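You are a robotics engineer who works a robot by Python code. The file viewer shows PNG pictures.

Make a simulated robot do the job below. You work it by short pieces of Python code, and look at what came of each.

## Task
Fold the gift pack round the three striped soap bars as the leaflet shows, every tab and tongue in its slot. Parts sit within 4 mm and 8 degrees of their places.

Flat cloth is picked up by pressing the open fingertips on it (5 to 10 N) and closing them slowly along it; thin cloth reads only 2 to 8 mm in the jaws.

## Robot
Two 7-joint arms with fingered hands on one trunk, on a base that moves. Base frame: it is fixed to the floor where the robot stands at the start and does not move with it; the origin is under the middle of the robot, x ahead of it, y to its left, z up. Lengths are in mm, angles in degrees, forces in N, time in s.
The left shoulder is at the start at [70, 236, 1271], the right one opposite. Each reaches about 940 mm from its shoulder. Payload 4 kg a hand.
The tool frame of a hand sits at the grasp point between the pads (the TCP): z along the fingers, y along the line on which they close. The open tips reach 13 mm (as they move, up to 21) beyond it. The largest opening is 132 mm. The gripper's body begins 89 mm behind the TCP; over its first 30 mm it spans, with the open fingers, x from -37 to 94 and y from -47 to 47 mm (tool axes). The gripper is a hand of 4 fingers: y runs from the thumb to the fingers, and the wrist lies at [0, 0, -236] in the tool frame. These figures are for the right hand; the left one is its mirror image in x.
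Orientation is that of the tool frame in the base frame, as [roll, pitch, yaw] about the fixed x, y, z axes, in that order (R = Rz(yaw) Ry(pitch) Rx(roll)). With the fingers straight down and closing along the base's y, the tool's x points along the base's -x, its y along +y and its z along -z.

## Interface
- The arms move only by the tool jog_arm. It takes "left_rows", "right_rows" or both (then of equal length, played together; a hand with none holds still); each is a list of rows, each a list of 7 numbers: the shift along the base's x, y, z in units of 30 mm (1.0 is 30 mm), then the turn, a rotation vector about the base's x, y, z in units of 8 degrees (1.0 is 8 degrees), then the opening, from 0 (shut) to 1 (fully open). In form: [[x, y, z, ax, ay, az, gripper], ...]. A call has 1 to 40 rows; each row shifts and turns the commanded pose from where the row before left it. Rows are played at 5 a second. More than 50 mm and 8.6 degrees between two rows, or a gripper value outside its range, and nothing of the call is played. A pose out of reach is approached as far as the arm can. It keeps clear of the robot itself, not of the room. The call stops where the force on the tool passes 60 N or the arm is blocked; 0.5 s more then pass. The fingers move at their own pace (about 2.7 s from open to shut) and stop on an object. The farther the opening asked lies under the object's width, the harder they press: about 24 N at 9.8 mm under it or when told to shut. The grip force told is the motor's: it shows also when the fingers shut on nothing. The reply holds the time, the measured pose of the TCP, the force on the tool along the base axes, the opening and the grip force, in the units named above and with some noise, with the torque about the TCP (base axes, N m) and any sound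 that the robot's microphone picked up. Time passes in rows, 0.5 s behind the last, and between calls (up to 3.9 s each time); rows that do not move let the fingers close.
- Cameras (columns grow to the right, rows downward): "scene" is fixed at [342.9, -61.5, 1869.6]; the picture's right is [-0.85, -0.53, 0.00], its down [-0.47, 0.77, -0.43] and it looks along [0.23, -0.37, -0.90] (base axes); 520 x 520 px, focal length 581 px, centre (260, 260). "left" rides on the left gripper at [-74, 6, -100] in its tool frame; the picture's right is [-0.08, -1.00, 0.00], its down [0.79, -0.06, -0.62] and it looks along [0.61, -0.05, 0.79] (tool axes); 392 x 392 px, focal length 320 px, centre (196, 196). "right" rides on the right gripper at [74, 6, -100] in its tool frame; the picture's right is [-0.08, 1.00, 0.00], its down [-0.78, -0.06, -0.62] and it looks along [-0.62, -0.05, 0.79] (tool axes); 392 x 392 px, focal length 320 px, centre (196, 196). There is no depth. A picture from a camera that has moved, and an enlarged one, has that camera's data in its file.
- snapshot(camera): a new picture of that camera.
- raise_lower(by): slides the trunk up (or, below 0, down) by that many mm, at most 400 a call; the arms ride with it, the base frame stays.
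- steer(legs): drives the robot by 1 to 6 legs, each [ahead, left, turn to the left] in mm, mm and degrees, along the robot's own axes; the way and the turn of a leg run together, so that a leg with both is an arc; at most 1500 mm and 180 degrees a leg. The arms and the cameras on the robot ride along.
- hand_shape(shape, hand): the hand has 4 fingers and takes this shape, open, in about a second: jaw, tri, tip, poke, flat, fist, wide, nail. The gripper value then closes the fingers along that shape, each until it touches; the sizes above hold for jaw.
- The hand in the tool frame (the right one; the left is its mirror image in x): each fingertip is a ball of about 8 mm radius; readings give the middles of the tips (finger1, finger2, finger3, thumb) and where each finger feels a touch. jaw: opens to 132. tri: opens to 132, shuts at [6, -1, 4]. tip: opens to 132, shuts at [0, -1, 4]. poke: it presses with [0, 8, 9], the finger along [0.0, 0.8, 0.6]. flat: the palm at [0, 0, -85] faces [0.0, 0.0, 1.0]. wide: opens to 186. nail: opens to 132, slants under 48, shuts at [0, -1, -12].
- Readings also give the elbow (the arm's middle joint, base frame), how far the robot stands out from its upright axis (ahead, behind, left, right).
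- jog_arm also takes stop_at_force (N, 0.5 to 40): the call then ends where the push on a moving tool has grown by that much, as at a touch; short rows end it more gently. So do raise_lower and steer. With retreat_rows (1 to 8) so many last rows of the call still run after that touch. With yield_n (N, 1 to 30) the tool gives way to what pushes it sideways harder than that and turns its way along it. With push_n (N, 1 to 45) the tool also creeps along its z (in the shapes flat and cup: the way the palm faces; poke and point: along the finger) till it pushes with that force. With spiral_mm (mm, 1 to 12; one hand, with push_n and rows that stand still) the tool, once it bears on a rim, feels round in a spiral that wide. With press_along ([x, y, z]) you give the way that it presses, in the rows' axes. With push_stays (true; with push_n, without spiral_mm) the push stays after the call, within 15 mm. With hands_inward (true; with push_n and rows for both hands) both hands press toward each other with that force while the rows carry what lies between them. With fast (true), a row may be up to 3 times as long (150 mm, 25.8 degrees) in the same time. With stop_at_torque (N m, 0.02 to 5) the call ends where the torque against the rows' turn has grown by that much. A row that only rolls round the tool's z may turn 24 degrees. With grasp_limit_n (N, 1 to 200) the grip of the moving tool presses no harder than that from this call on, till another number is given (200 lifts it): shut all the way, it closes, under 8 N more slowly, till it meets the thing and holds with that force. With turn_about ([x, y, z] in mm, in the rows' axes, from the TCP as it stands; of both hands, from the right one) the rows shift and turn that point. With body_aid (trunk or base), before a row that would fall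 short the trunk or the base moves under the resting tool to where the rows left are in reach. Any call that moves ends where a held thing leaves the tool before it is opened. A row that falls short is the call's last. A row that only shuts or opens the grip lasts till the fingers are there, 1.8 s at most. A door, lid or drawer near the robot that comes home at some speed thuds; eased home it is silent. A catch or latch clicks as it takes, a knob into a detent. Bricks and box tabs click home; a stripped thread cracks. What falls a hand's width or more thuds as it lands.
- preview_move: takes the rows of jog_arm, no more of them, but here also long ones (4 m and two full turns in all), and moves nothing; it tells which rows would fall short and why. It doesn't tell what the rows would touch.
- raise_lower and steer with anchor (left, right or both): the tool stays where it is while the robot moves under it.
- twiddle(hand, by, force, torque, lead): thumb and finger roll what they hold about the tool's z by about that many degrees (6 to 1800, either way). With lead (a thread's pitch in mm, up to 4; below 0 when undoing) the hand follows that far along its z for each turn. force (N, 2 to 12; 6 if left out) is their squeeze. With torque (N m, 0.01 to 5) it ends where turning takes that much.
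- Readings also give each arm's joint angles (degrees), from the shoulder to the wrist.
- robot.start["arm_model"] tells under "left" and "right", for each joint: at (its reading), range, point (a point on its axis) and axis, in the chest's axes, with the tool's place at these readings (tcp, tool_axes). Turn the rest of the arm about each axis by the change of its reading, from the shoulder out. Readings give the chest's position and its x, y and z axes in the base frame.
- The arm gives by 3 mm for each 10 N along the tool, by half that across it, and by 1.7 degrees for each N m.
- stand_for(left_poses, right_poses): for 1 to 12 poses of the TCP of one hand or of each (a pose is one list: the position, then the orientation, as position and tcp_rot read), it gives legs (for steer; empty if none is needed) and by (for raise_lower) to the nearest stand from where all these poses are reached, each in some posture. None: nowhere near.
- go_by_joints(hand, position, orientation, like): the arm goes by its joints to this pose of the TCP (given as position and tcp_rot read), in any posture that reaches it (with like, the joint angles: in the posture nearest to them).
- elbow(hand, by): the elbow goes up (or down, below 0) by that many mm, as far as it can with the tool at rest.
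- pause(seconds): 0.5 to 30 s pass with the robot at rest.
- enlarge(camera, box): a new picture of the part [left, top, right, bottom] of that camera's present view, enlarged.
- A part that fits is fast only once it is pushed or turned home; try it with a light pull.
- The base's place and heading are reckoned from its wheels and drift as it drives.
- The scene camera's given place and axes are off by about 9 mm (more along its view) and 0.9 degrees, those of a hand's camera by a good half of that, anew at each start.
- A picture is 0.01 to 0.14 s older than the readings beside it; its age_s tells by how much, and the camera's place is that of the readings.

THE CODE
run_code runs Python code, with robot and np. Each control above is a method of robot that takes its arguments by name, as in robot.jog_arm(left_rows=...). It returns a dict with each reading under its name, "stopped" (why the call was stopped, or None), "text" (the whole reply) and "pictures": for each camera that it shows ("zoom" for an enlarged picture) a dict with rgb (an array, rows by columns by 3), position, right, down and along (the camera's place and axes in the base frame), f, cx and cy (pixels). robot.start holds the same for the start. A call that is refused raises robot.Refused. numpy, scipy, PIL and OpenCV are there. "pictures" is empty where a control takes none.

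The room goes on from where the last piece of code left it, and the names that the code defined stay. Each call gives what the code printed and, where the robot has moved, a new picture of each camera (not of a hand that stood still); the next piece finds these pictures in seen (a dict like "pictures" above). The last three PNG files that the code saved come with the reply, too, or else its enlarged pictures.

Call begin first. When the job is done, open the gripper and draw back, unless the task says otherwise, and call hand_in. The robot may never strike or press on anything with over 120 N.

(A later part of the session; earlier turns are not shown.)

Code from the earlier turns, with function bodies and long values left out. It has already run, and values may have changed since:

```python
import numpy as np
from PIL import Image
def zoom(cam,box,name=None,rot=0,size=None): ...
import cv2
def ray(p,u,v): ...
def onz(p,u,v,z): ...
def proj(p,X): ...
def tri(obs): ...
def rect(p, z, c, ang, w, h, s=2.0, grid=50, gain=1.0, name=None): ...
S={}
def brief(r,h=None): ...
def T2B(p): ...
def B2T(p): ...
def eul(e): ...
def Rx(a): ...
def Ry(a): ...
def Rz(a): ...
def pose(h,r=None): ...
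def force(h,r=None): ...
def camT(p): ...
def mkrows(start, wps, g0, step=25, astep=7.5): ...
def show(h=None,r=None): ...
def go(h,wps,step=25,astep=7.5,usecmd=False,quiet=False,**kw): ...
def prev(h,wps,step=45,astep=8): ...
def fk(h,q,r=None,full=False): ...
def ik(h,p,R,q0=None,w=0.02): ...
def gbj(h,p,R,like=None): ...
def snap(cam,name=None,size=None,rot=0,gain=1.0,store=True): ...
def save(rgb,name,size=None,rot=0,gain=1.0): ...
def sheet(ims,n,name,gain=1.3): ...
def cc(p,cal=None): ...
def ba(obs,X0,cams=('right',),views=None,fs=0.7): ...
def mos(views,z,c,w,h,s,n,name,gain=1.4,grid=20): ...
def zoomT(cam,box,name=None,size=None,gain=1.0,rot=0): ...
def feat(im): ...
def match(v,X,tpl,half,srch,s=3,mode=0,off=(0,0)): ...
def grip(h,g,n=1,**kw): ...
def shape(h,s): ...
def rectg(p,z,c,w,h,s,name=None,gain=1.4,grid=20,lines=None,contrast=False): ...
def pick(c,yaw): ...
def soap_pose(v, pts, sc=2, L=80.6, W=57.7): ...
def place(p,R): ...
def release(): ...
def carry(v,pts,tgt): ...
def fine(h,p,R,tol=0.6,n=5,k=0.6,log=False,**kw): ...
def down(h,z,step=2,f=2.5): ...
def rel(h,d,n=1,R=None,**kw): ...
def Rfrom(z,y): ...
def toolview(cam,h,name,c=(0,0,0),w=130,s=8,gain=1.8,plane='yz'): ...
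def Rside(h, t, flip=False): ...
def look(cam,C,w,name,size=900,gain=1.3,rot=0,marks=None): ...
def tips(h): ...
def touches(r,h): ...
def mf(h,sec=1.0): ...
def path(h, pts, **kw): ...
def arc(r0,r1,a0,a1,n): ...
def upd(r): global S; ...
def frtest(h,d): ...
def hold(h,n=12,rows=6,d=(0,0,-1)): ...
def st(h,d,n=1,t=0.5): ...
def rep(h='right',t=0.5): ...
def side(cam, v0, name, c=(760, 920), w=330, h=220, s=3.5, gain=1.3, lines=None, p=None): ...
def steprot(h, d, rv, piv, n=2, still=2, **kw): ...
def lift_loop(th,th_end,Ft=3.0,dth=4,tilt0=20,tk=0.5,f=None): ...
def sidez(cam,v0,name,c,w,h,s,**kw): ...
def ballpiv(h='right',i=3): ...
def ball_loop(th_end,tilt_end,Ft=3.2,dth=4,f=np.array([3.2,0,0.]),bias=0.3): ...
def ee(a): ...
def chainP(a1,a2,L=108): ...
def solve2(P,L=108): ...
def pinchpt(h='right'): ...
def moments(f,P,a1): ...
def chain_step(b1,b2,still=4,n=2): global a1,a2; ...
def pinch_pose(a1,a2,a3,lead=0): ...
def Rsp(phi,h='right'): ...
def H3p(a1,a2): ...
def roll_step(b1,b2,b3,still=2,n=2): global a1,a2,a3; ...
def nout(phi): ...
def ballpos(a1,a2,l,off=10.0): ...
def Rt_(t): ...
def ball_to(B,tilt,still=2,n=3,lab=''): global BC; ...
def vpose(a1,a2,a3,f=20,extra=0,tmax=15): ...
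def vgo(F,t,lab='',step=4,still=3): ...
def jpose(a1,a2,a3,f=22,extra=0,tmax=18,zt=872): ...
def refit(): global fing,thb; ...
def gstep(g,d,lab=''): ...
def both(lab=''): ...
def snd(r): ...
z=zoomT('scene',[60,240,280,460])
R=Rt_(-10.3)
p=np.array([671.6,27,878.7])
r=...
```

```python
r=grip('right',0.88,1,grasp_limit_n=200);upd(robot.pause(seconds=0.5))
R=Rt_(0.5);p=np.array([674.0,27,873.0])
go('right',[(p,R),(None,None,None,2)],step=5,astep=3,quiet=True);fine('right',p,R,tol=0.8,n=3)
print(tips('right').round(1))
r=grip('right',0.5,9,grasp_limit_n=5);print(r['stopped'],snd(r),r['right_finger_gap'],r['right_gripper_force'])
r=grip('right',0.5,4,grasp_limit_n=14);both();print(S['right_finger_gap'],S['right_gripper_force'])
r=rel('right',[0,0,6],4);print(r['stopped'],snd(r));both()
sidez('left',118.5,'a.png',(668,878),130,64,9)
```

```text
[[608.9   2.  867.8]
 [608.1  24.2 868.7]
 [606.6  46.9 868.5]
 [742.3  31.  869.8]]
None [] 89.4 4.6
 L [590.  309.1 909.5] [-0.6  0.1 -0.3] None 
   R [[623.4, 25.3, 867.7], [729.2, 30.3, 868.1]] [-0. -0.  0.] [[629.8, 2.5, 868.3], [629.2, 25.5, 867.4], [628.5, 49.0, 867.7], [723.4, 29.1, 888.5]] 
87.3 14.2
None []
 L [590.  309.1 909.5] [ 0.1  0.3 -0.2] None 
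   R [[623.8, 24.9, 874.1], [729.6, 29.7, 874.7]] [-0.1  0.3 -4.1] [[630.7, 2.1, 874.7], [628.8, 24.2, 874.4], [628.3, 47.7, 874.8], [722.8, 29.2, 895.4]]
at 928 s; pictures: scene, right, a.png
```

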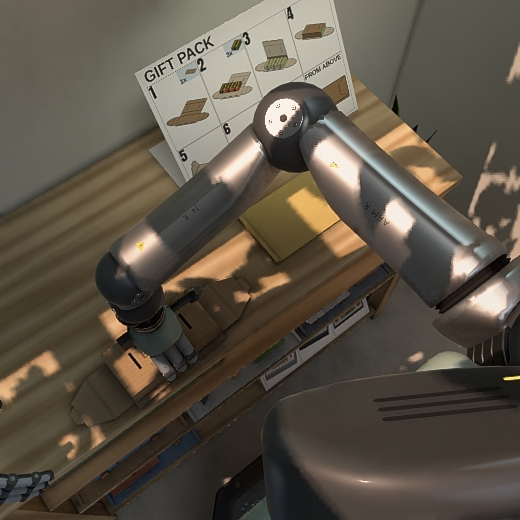

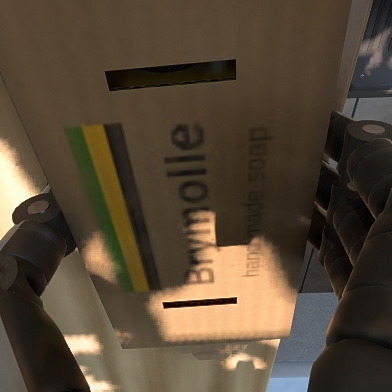

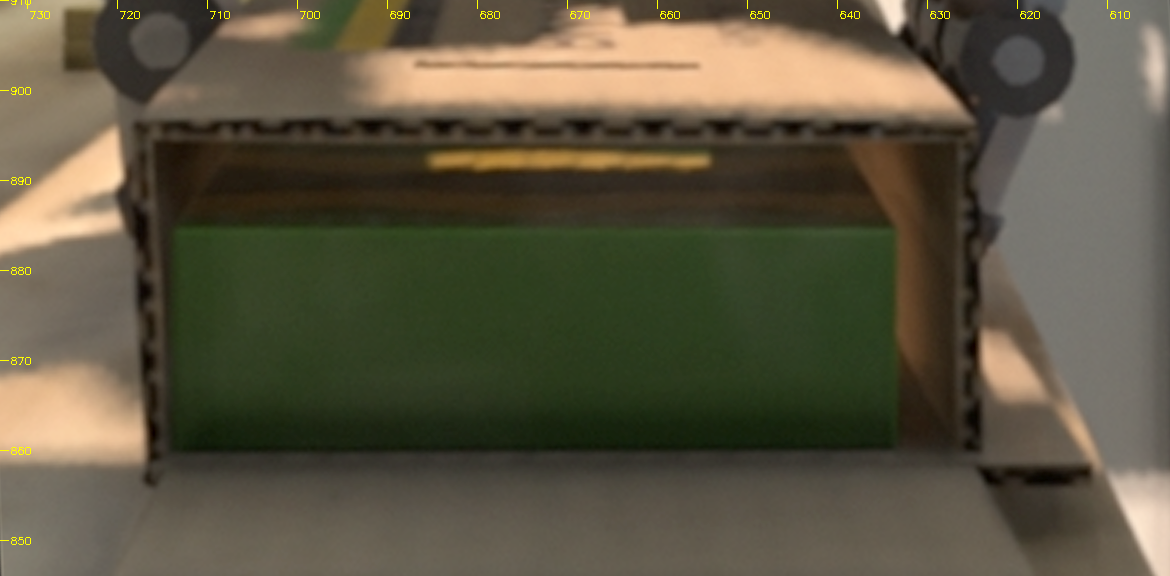

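```python
YAW=0.0
p0,R0=pose('right');print(p0.round(1))
R=Rt_(0.3);PH=np.array([698.,27,905])
r=go('right',[(PH,R),(None,None,None,2)],step=5,astep=1,quiet=True);print(r['stopped'],snd(r));both()
r=go('left',[(np.array([703.,250,935]),Rside('left',47)),(None,None,None,2)],quiet=True);print(r['stopped'],tips('left').round(0))
z=sidez('left',118.5,'a.png',(697,902),130,64,9);print(cc(z)['position'].round(1))
```

```text
[674.4  27.1 878.8]
None []
 L [590.  309.1 909.5] [ 0.1  0.  -0. ] None 
   R [[645.3, 29.8, 900.5], [751.2, 29.4, 900.7]] [ 0.1  0.1 -3.5] [[650.6, 7.0, 900.0], [651.0, 28.9, 900.7], [650.5, 52.2, 900.9], [745.5, 29.0, 921.6]] 
None [[627. 261. 917.]
 [627. 246. 933.]
 [628. 230. 950.]
 [778. 247. 934.]]
[695.7 373.7 953. ]
at 932 s; pictures: scene, right, left, a.png
```

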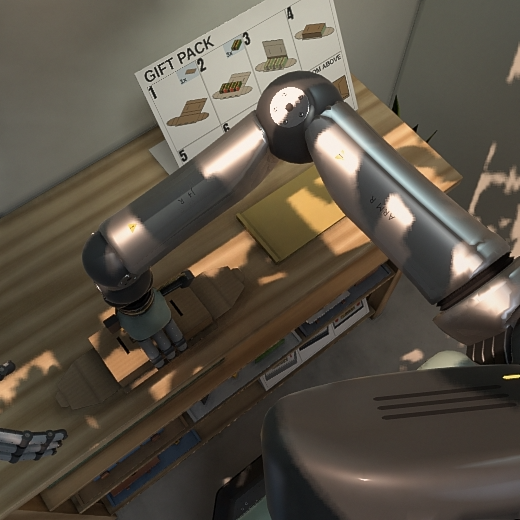

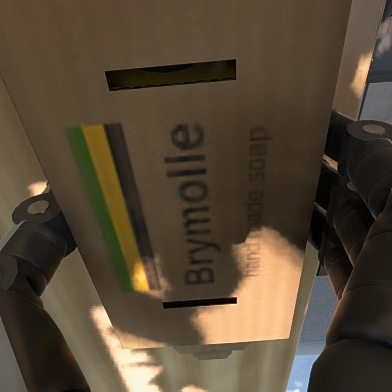

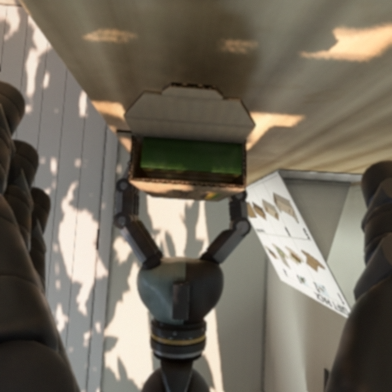

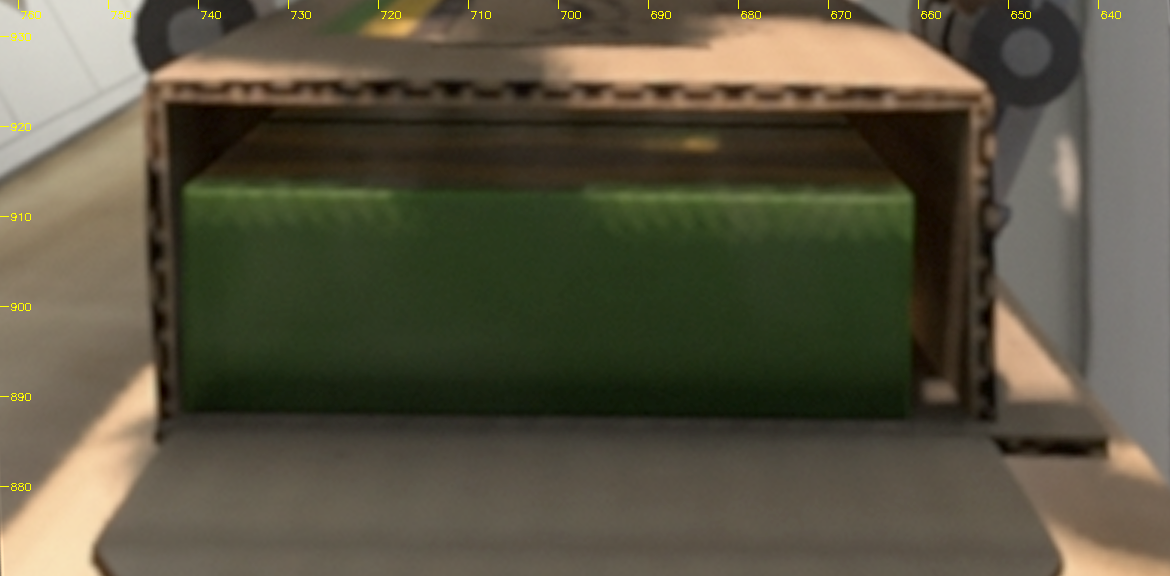

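```python
r=go('left',[(np.array([661.,255,905]),Rside('left',47)),(None,None,None,2)],quiet=True);print(r['stopped'],tips('left').round(0))
z=sidez('left',118.5,'a.png',(662,905),60,50,18,gain=1.8);print(cc(z)['position'].round(1))
z=sidez('left',118.5,'b.png',(697,902),130,64,9,gain=1.6)
```

```text
None [[588. 269. 885.]
 [588. 254. 901.]
 [588. 238. 918.]
 [739. 253. 902.]]
[657.1 379.9 921.6]
at 933 s; pictures: scene, left, a.png, b.png
```

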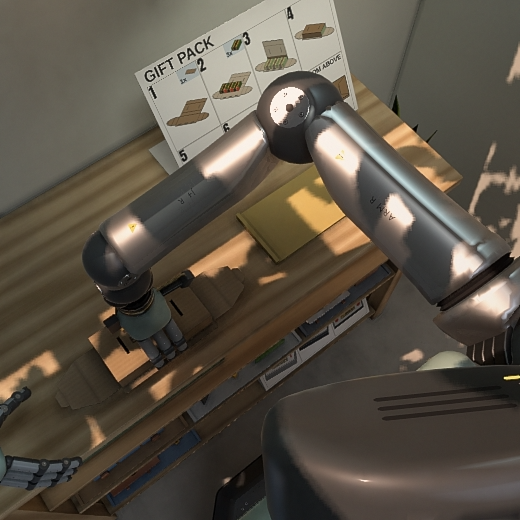

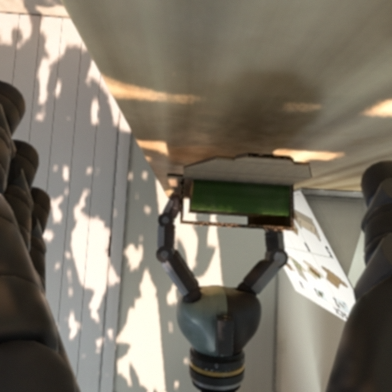

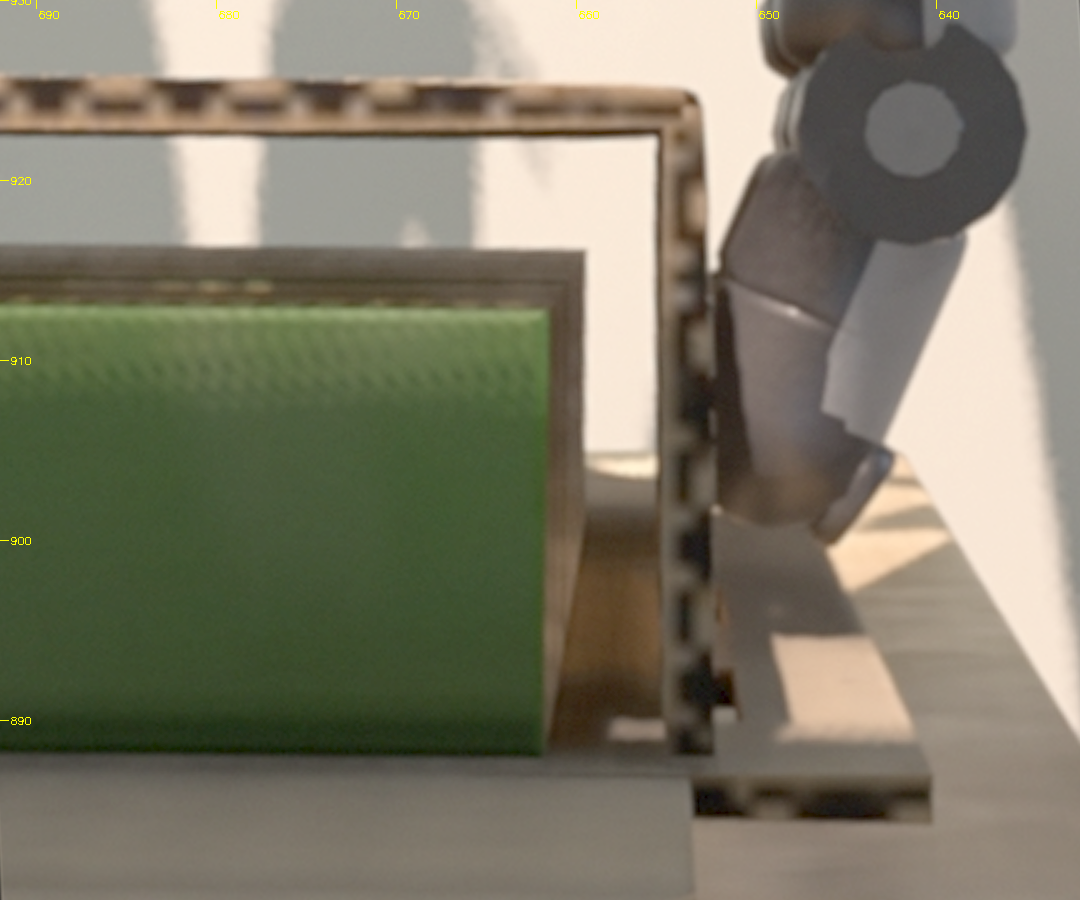

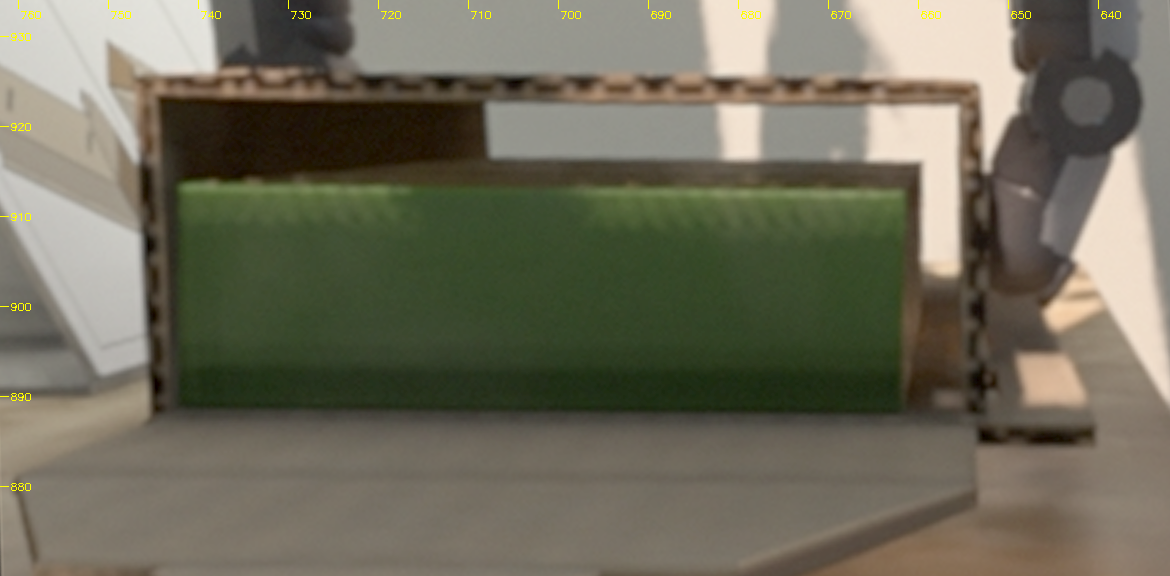

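```python
def gapm(save_=None):
    z=sidez('left',118.5,'tmp.jpg',(662,903),40,30,20,gain=1.0)
    im=np.array(Image.open('tmp.jpg')).astype(float);H,W=im.shape[:2]
    row=im[H//2+20:H//2+100].mean(0)   # z 898..902
    g=row[:,1]/(row[:,0]+1)
    g0=np.median(g[20:120]);i=np.argmax((g<(g0+0.95)/2)&(np.arange(W)>120))
    top=im[20:60].mean((0,2))   # z 915..917
    # outer edge of front wall: last dark->bright rise is unreliable; use inner edge (bright->dark) after the bar
    d=np.diff(cv2.GaussianBlur(im[80:140].mean((0,2))[None],(0,0),3)[0]);j=i+20+np.argmin(d[i+20:i+220])
    if save_: Image.open('tmp.jpg').save(save_)
    return round(662-(i-W/2)/20,2),round(662-(j-W/2)/20,2),round((j-i)/20,2)
print([gapm() for _ in range(3)],gapm('a.png'))
def pulse(th,sg=-1):
    w=[(PH,Rt_(0.3+sg*(th-8)),None,max(2,int(np.ceil((th-8)/5)))),(None,None,None,1),(PH,Rt_(0.3+sg*th),None,1),(PH,Rt_(0.3+sg*(th-8)),None,1),(PH,Rt_(0.3),None,max(2,int(np.ceil((th-8)/5)))),(None,None,None,1)]
    r=go('right',w,usecmd=True,quiet=True)
    if r['stopped'] or snd(r) or 'reach' in r['text']: print(r['stopped'],snd(r),'reach' in r['text'])
    return r
print(prev('right',[(PH,Rt_(-38))])['text'][:200])
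for th in (14,17,19):
    pulse(th);print(th,gapm())
both()
```

```text
[(np.float64(661.75), np.float64(655.75), np.float64(6.0)), (np.float64(661.75), np.float64(655.75), np.float64(6.0)), (np.float64(661.75), np.float64(655.75), np.float64(6.0))] (np.float64(661.75), np.float64(655.75), np.float64(6.0))
every row is in reach
right fingertips at the last pose, as now bent (base frame): [[623.0, -225.0, 870.0], [631.0, -203.0, 870.0], [639.0, -182.0, 870.0], [709.0, -231.0, 938.0]]
every row is in reach
right fingertips at the last pose, as now bent (base frame): [[623.0, -225.0, 870.0], [631.0, -203.0, 870.0], [639.0, -182.0, 870.0], [709.0, -231.0, 938.0]]
14 (np.float64(661.0), np.float64(654.8), np.float64(6.2))
17 (np.float64(662.85), np.float64(656.55), np.float64(6.3))
19 (np.float64(661.5), np.float64(655.35), np.float64(6.15))
 L [588.  268.8 885.3] [-0.1  0.  -0.1] None 
   R [[646.0, 26.7, 901.3], [751.9, 26.2, 902.0]] [-0.1  0.1 -4. ] [[651.1, 3.5, 901.6], [652.1, 26.0, 900.7], [651.5, 49.5, 901.2], [745.1, 26.2, 903.8]]
at 940 s; pictures: scene, a.png
```

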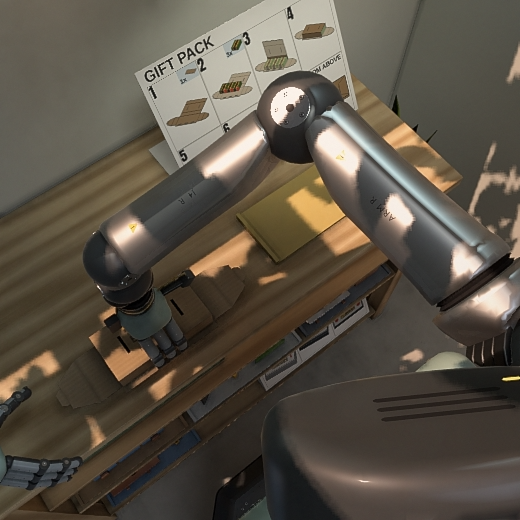

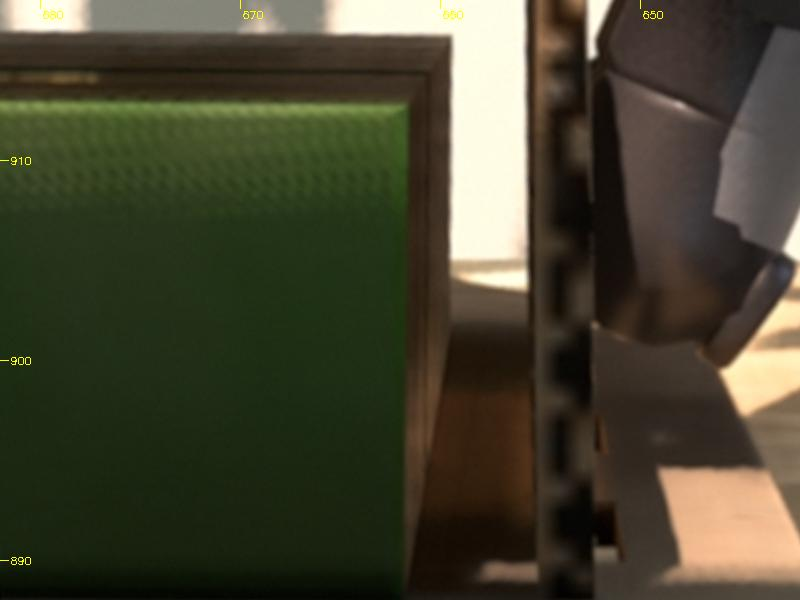

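```python
th=20.0
while th<=31:
    r=pulse(th);g=gapm();print(round(th,1),[float(x) for x in g])
    if g[2]<5.65 or r['stopped']: break
    th+=0.7
both()
z=sidez('left',118.5,'b.png',(697,902),130,64,9,gain=1.6)
```

```text
20.0 [661.2, 655.4, 5.8]
20.7 [661.45, 656.6, 4.85]
 L [588.  269.  885.3] [-0.   0.1 -0.2] None 
   R [[647.4, 28.5, 901.4], [753.3, 28.3, 902.1]] [-0.2  0.3 -3.9] [[653.1, 5.1, 901.2], [652.8, 28.3, 902.0], [653.3, 51.4, 902.0], [747.8, 27.5, 904.7]]
at 945 s; pictures: scene, b.png
```

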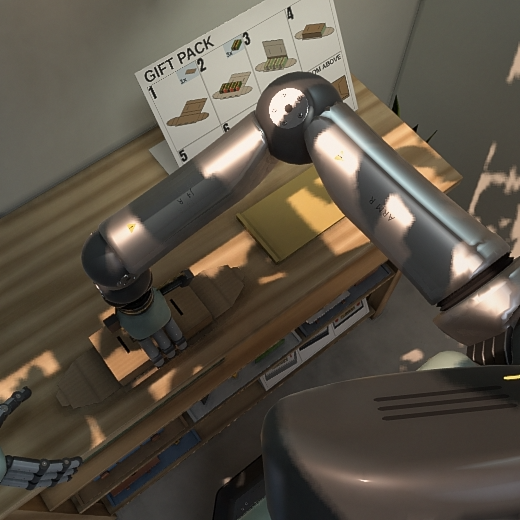

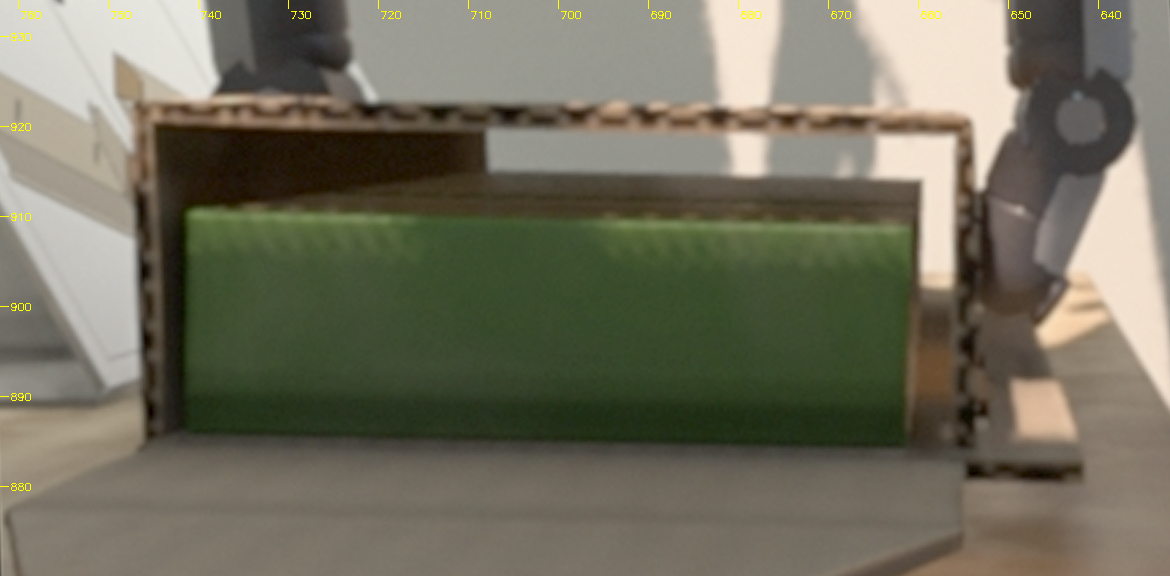

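```python
for th in (20.4,20.4,20.6):
    r=pulse(th);g=gapm();print(round(th,1),[float(x) for x in g])
    if g[2]<4.15 or r['stopped']: break
both();print(pose('right')[1].round(3))
z=sidez('left',118.5,'b.png',(697,902),130,64,9,gain=1.6)
z=sidez('left',118.5,'a.png',(662,902),60,50,18,gain=1.8)
```

```text
20.4 [659.0, 655.7, 3.3]
 L [588.  268.9 885.3] [ 0.1  0.  -0.3] None 
   R [[646.7, 28.2, 899.5], [752.6, 27.8, 900.4]] [ 0.3  0.3 -3.4] [[651.9, 5.5, 899.4], [652.8, 27.8, 899.4], [651.6, 51.0, 899.5], [745.8, 28.3, 902.2]] 
[[-0.002 -1.    -0.005]
 [-1.     0.002  0.002]
 [-0.002  0.005 -1.   ]]
at 948 s; pictures: scene, b.png, a.png
```

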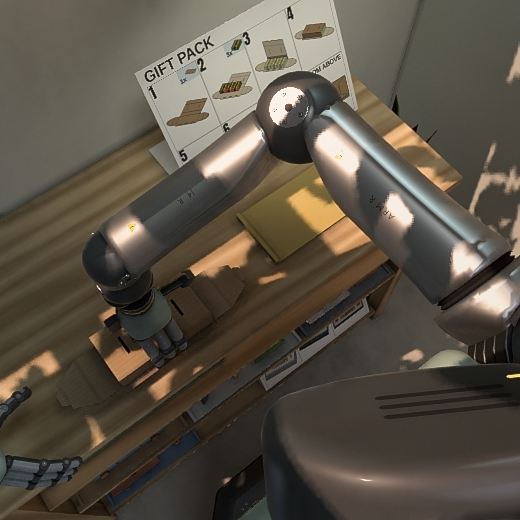

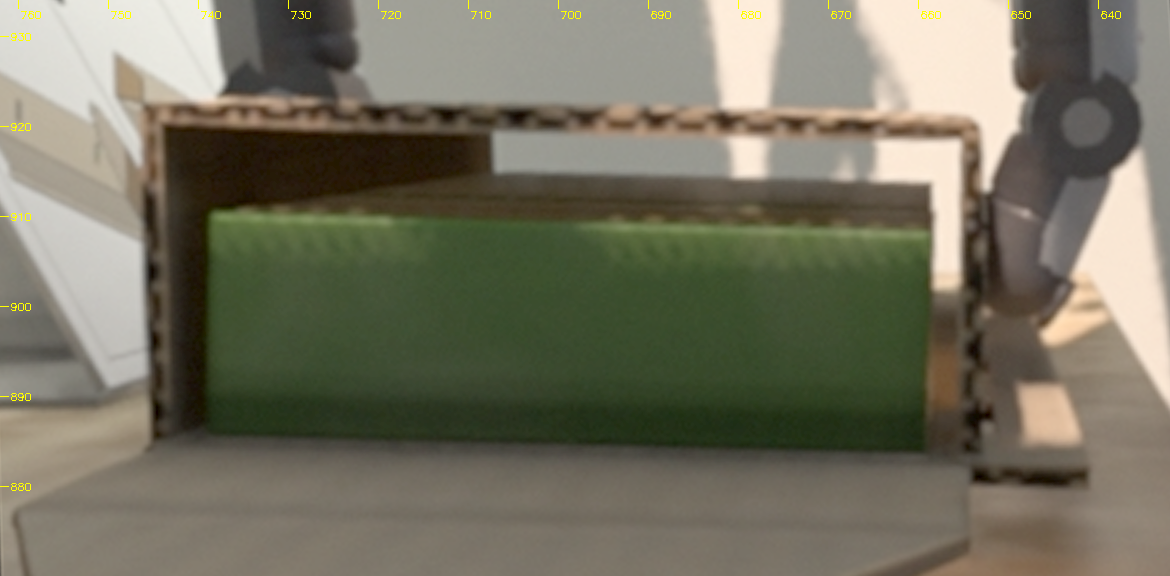

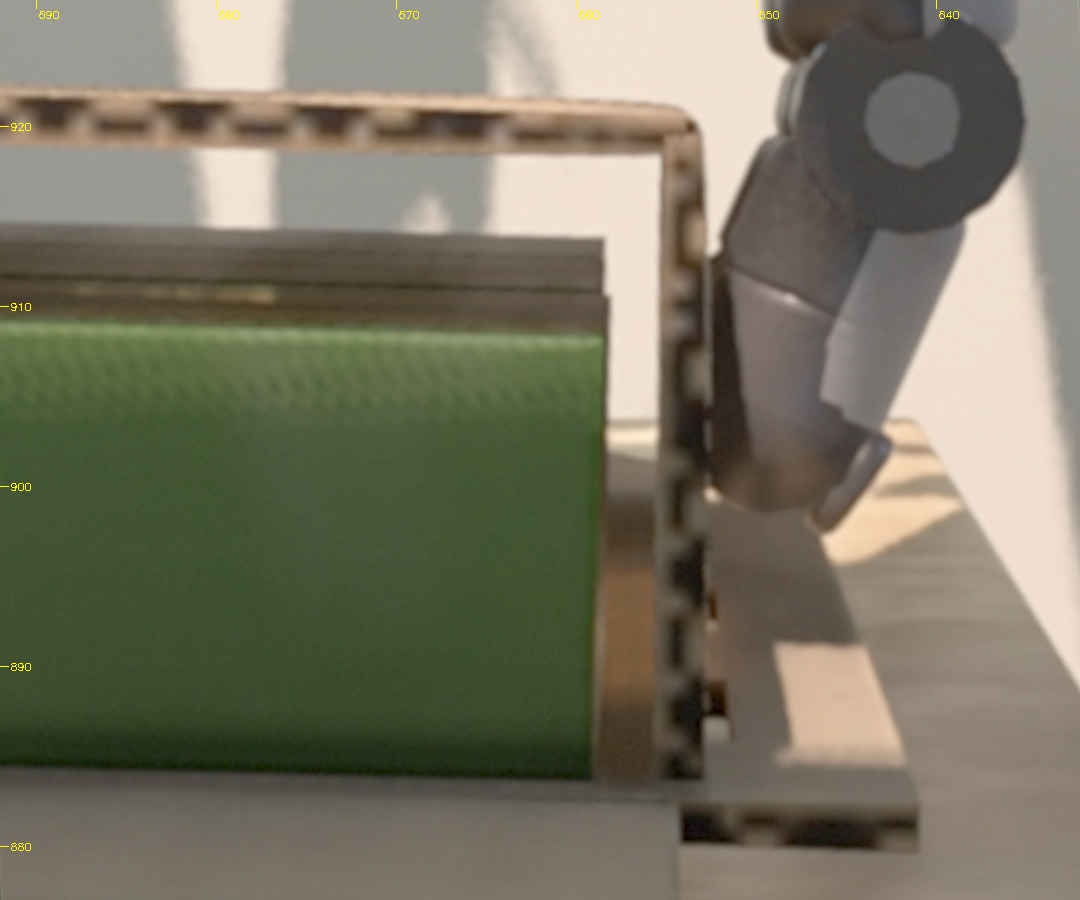

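```python
def Rl(lam,s=1,yaw=0):
    a=np.radians(lam);return Rz(yaw)@Rfrom([0,-s*np.sin(a),-np.cos(a)],[0,-s*np.cos(a),np.sin(a)])
w=[(np.array([680.,300,950]),Rside('left',47),0.18),(np.array([698.,270,935]),Rl(45))]
print(prev('left',w)['text'][:100])
r=go('left',w+[(None,None,None,4)]);upd(robot.pause(seconds=1.5))
print(np.array(S['left_fingertips']),tips('left').round(1))
z=zoomT('scene',[40,240,270,470]);rectg(z,884,(698,25),440,180,2.6,'b.png')
toolview('left','left','a.png',c=(0,0,-10),w=140,s=7)
```

```text
every row is in reach
left fingertips at the last pose, as now bent (base frame): [[706.0, -31.0, 985.0], [728.0, -39.0, 985.0], [750.0, -47.0, 985.0], [765.0, 61.0, 880.0]]
every row is in reach
left fingertips at the last pose, as now bent (base frame): [[706.0, -31.0, 98
t=952.1 stopped=None
 left: p=[695.8 269.7 936.3] z=[-0.004 -0.708 -0.706] y=[-0.001 -0.706  0.708] F=[ 0.  -0.1  0.3] gap=23.9 gf=0.1 q=[ 74  71 -95  97 -50  33  30]
   ["left joints allow a turn about the tool's z of: [210.0, -140.0]"]
[[-22.7  20.1   4.4]
 [ -0.4  18.9   5.3]
 [ 22.6  20.2   5. ]
 [ -0.4 -21.2   2.9]] [[673.1 252.4 947.5]
 [695.4 252.6 945.9]
 [718.4 251.8 947. ]
 [695.5 282.6 919.2]]
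at 954 s; pictures: scene, left, b.png, a.png
```

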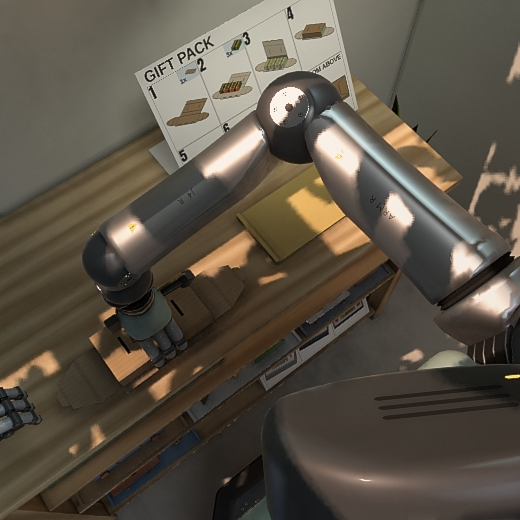

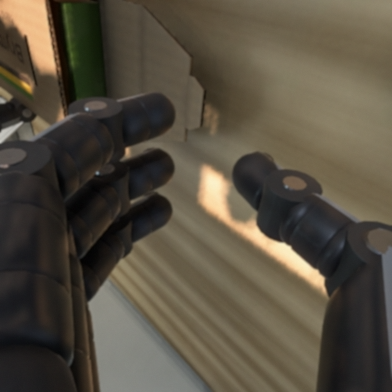

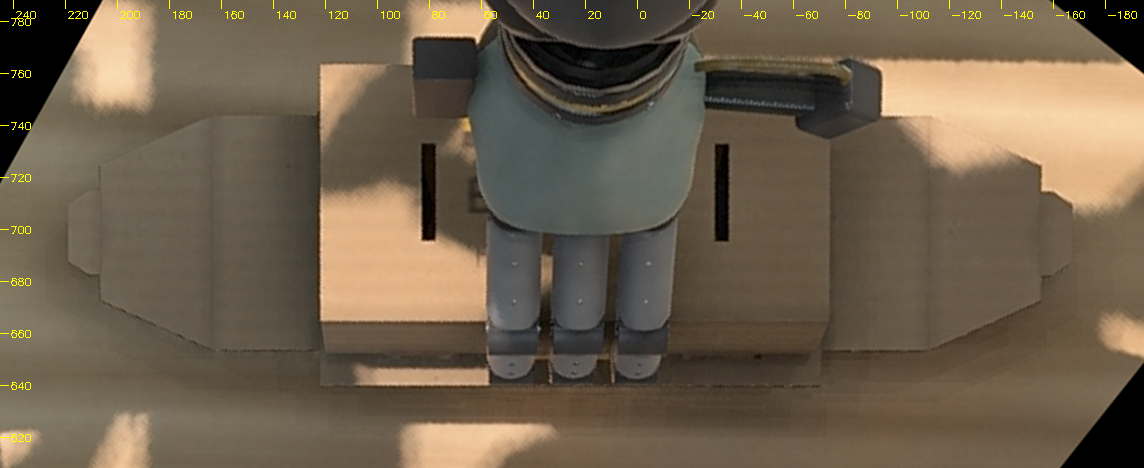

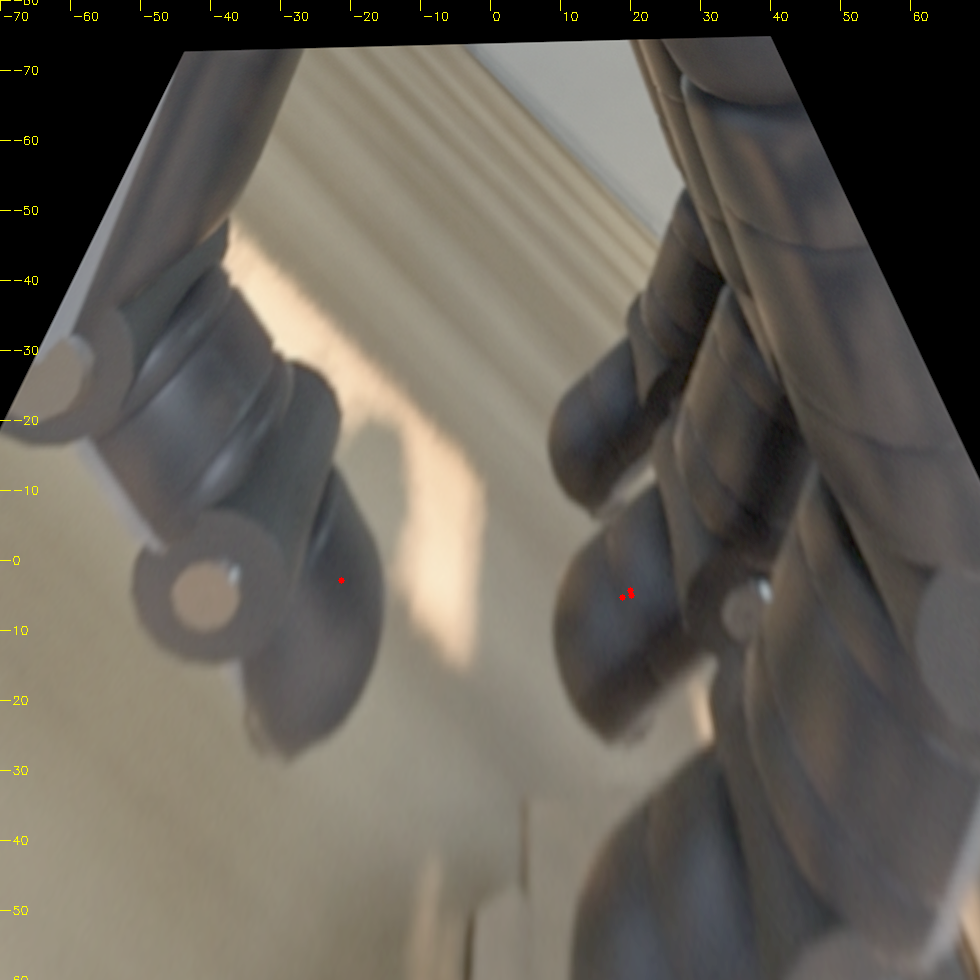

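```python
TH={'left':np.array(S['left_fingertips'])[3].copy()}
def tgo(h,v,z,lam,u=698.7,step=6,astep=5,still=2,lab='',**kw):
    s=1 if h=='left' else -1;R=Rl(lam,s,YAW)
    r=go(h,[(np.array([u,v,z])-R@TH[h],R),(None,None,None,still)],step=step,astep=astep,quiet=True,**kw)
    f=B2T(r.get(h+'_mean force',r[h+'_force']));t=tips(h)
    print(lab,'thumb',t[3].round(1),'mid',t[1].round(1),'F',f.round(1),touches(r,h),r['stopped'] or '','REACH' if 'reach' in r['text'] else '',snd(r) or '');return r
def front(cam,u0,name,c,w,h,s,gain=1.5,lines=None,zoom=True):
    # picture rectified on the vertical plane u=u0; v to the left
    p=cc(snap(cam,store=False))
    if zoom:
        q=proj(p,[[u0,c[0]+a*w/2,c[1]+b*h/2] for a in(-1,1) for b in(-1,1)])
        n=p['rgb'].shape[0];lo=q.min(0);hi=q.max(0);hw=min(n/2,(hi-lo).max()/2);m=np.clip((lo+hi)/2,hw,n-hw)
        p=cc(zoomT(cam,[m[0]-hw,m[1]-hw,m[0]+hw,m[1]+hw]))
    W,H=int(w*s),int(h*s)
    vv,zz=np.meshgrid(c[0]-(np.arange(W)-W/2)/s,c[1]-(np.arange(H)-H/2)/s)
    m=proj(p,np.stack([0*vv+u0,vv,zz],-1)).astype(np.float32)-.5
    im=cv2.remap(np.ascontiguousarray(p['rgb']),m[...,0],m[...,1],cv2.INTER_CUBIC);im=np.clip(255*(im/255.)**(1/gain),0,255).astype(np.uint8)
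    P=lambda v,z:(int(round(W/2-(v-c[0])*s)),int(round(H/2-(z-c[1])*s)))
    for k in range(-400,1300,10):
        x,_=P(k,0);_,y=P(0,k)
        if 0<=x<W: cv2.line(im,(x,0),(x,8),(255,255,0),1);cv2.putText(im,str(k),(x+2,18),0,0.35,(255,255,0))
        if 0<=y<H: cv2.line(im,(0,y),(8,y),(255,255,0),1);cv2.putText(im,str(k),(10,y+4),0,0.35,(255,255,0))
    for L in lines or []:
        for a,b in zip(L[:-1],L[1:]): cv2.line(im,P(*a),P(*b),(255,0,0),1)
    Image.fromarray(im).save(name);return p
tgo('left',255,872,45,step=15)
p=front('left',682.4,'a.png',(215,880),110,80,9)
rectg(p,883,(698,200),140,120,7,'b.png')
```

```text
thumb [699.8 255.4 869.1] mid [699.8 225.3 895.7] F [-0.  -0.6 -0.2] None
at 955 s; pictures: scene, left, a.png, b.png
```

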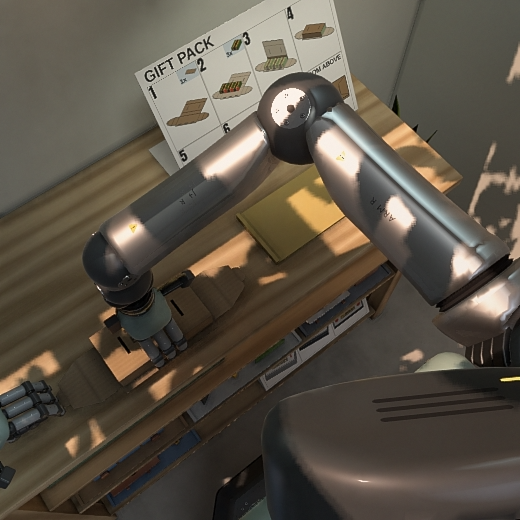

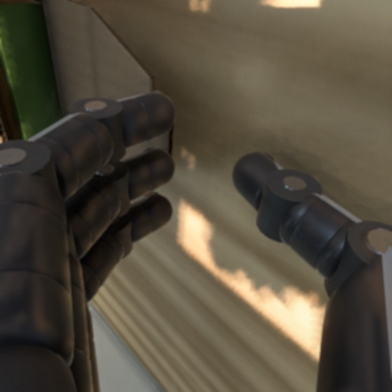

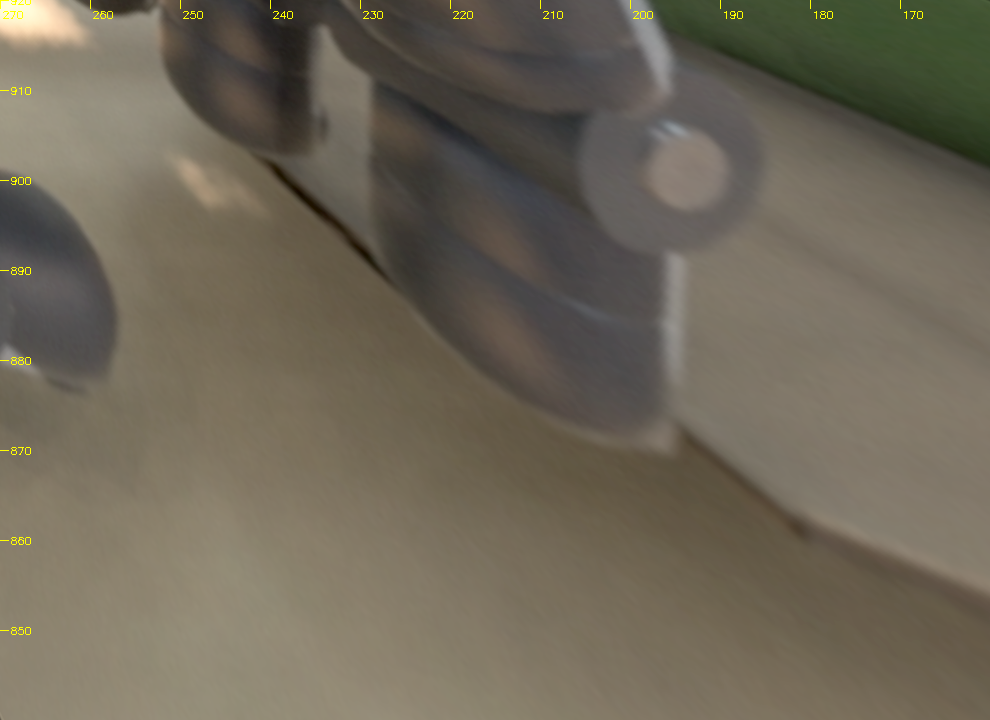

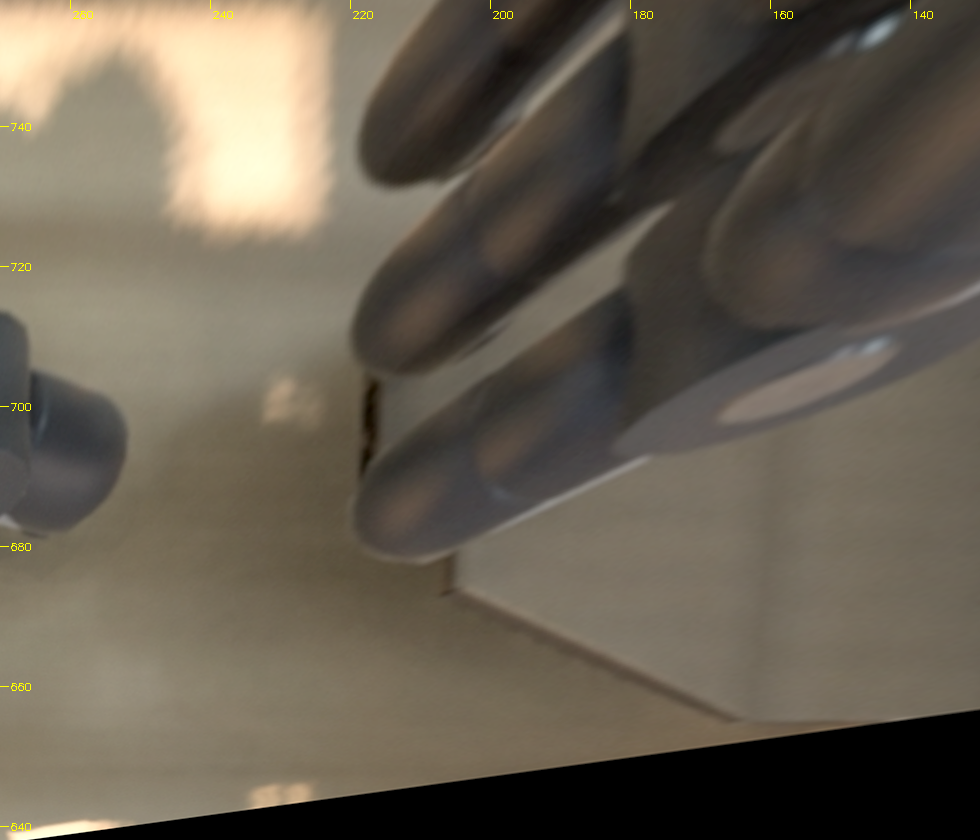

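```python
tgo('left',217,868,45,step=8)
r=go('right',[(np.array([698,27,882.]),Rt_(0.3)),(None,None,None,1)],step=5,quiet=True);print(r['stopped'],snd(r))
tgo('left',216.5,865,33)
r=go('right',[(np.array([698,27,871.]),Rt_(0.3))],step=1.5,stop_at_force=5,quiet=True);print(r['stopped'],snd(r),pose('right')[0].round(1))
both()
p=snap('left','a.png',size=900,gain=1.5)
z=zoomT('scene',[40,240,270,470]);rectg(z,858,(698,25),440,180,2.6,'b.png')
```

```text
thumb [697.9 215.6 869.6] mid [698.2 185.6 896.4] F [ 0.4 -0.2 -0.3] None   
None []
 thumb [699.8 217.1 864. ] mid [698.6 181.4 885.6] F [-0.2  0.7 -0.6] [None, None, None, [699.4, 217.2, 874.9]]   
stopped in row 7 (right hand): the force on the tool changed by as much as was asked; the commanded pose now lies on the row's line, as far along as the tool got [] [697.2  25.7 874.4]
 L [677.8 180.7 885.5] [-0.   0.6 -0.5] [None, None, None, [700.7, 215.3, 872.8]] 
   R [[646.5, 25.9, 869.8], [752.5, 25.5, 870.2]] [-0.2  0.5 -1.7] [[651.6, 2.3, 870.1], [651.7, 25.4, 869.3], [652.3, 49.0, 869.5], [746.0, 24.8, 871.3]]
at 962 s; pictures: scene, right, left, a.png, b.png
```

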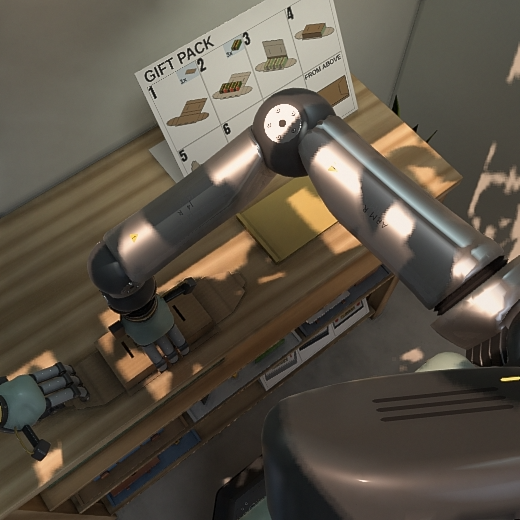

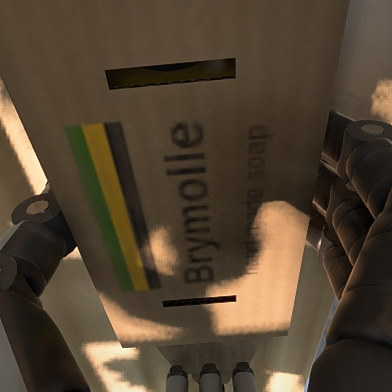

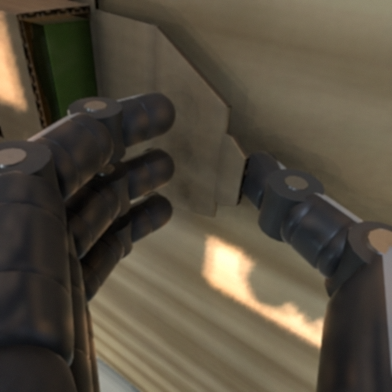

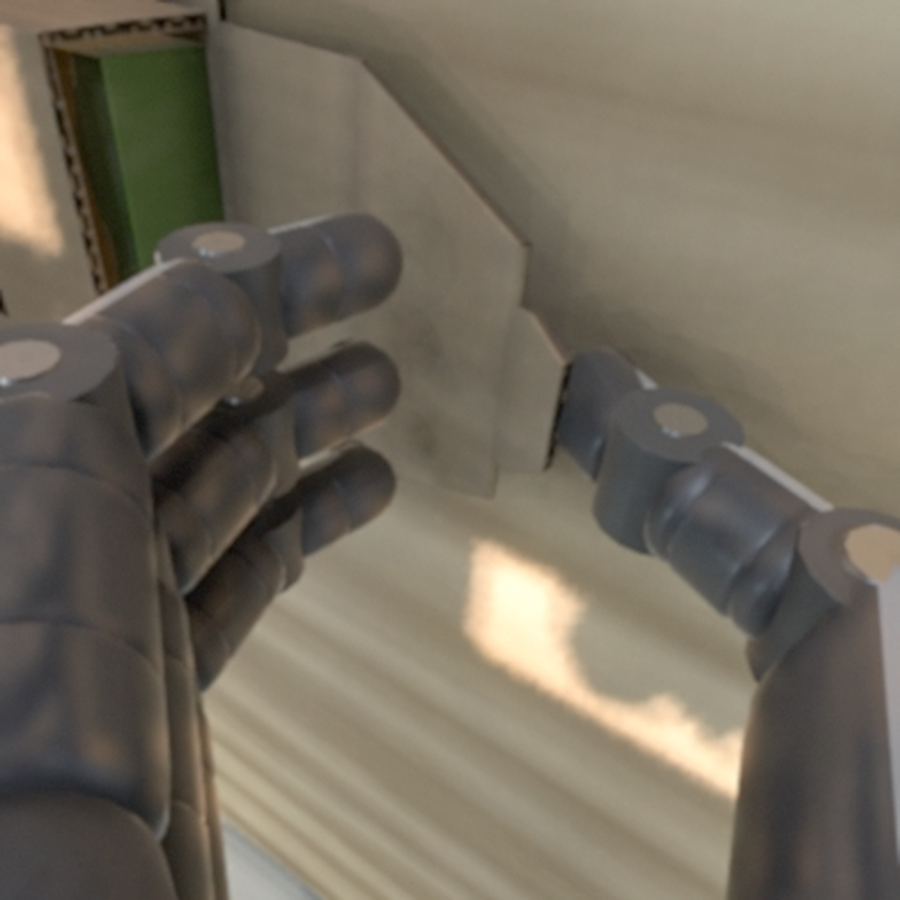

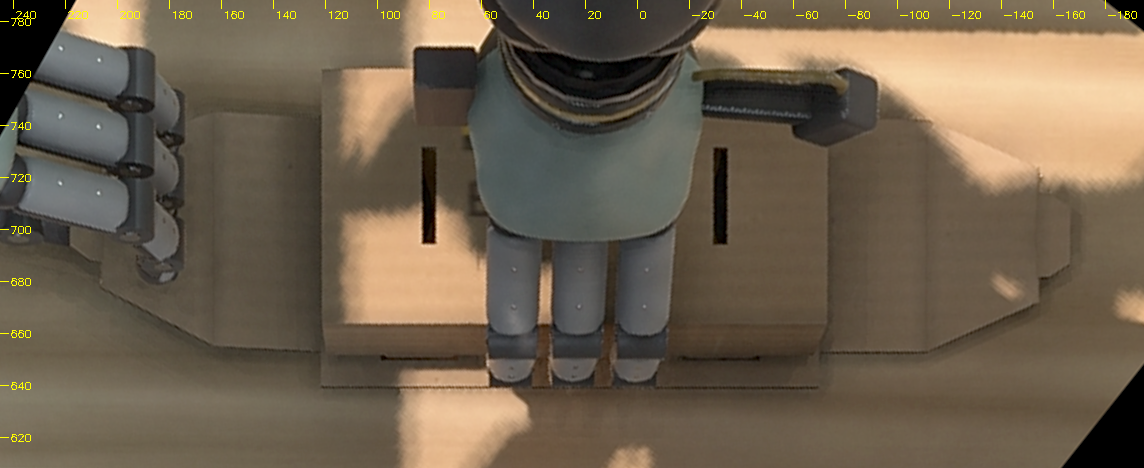

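```python
r=rel('right',[0,0,-2.0],2);both()
tgo('left',214.5,864.5,31,still=3)
tgo('left',215.0,864.5,20,astep=3,still=3)
tgo('left',215.5,864.5,11,astep=3,still=3)
p=snap('left','a.png',size=900,gain=1.5)
```

```text
L [677.7 180.7 885.3] [ 0.6  0.  -0.6] [None, None, None, [700.7, 214.7, 873.7]] 
   R [[645.9, 26.9, 869.5], [751.8, 26.7, 869.5]] [-0.  -0.   1.1] [[651.6, 3.6, 869.2], [651.5, 27.2, 869.5], [651.9, 50.2, 869.7], [746.5, 27.0, 889.7]] 
 thumb [699.4 215.1 863.7] mid [698.7 179.6 884.6] F [-0.   0.7 -0.8] [None, None, None, [699.5, 215.6, 874.1]]   
 thumb [698.6 214.3 862.6] mid [698.1 176.3 875. ] F [-0.1  1.  -0.8] [None, None, None, [698.3, 216.1, 874.4]]   
 thumb [698.9 216.3 864.2] mid [698.6 175.8 871.5] F [-0.5  1.5  1. ] [None, [700.8, 174.6, 862.6], [723.6, 174.4, 862.2], [698.9, 215.1, 875.4]]
at 967 s; pictures: scene, left, a.png
```

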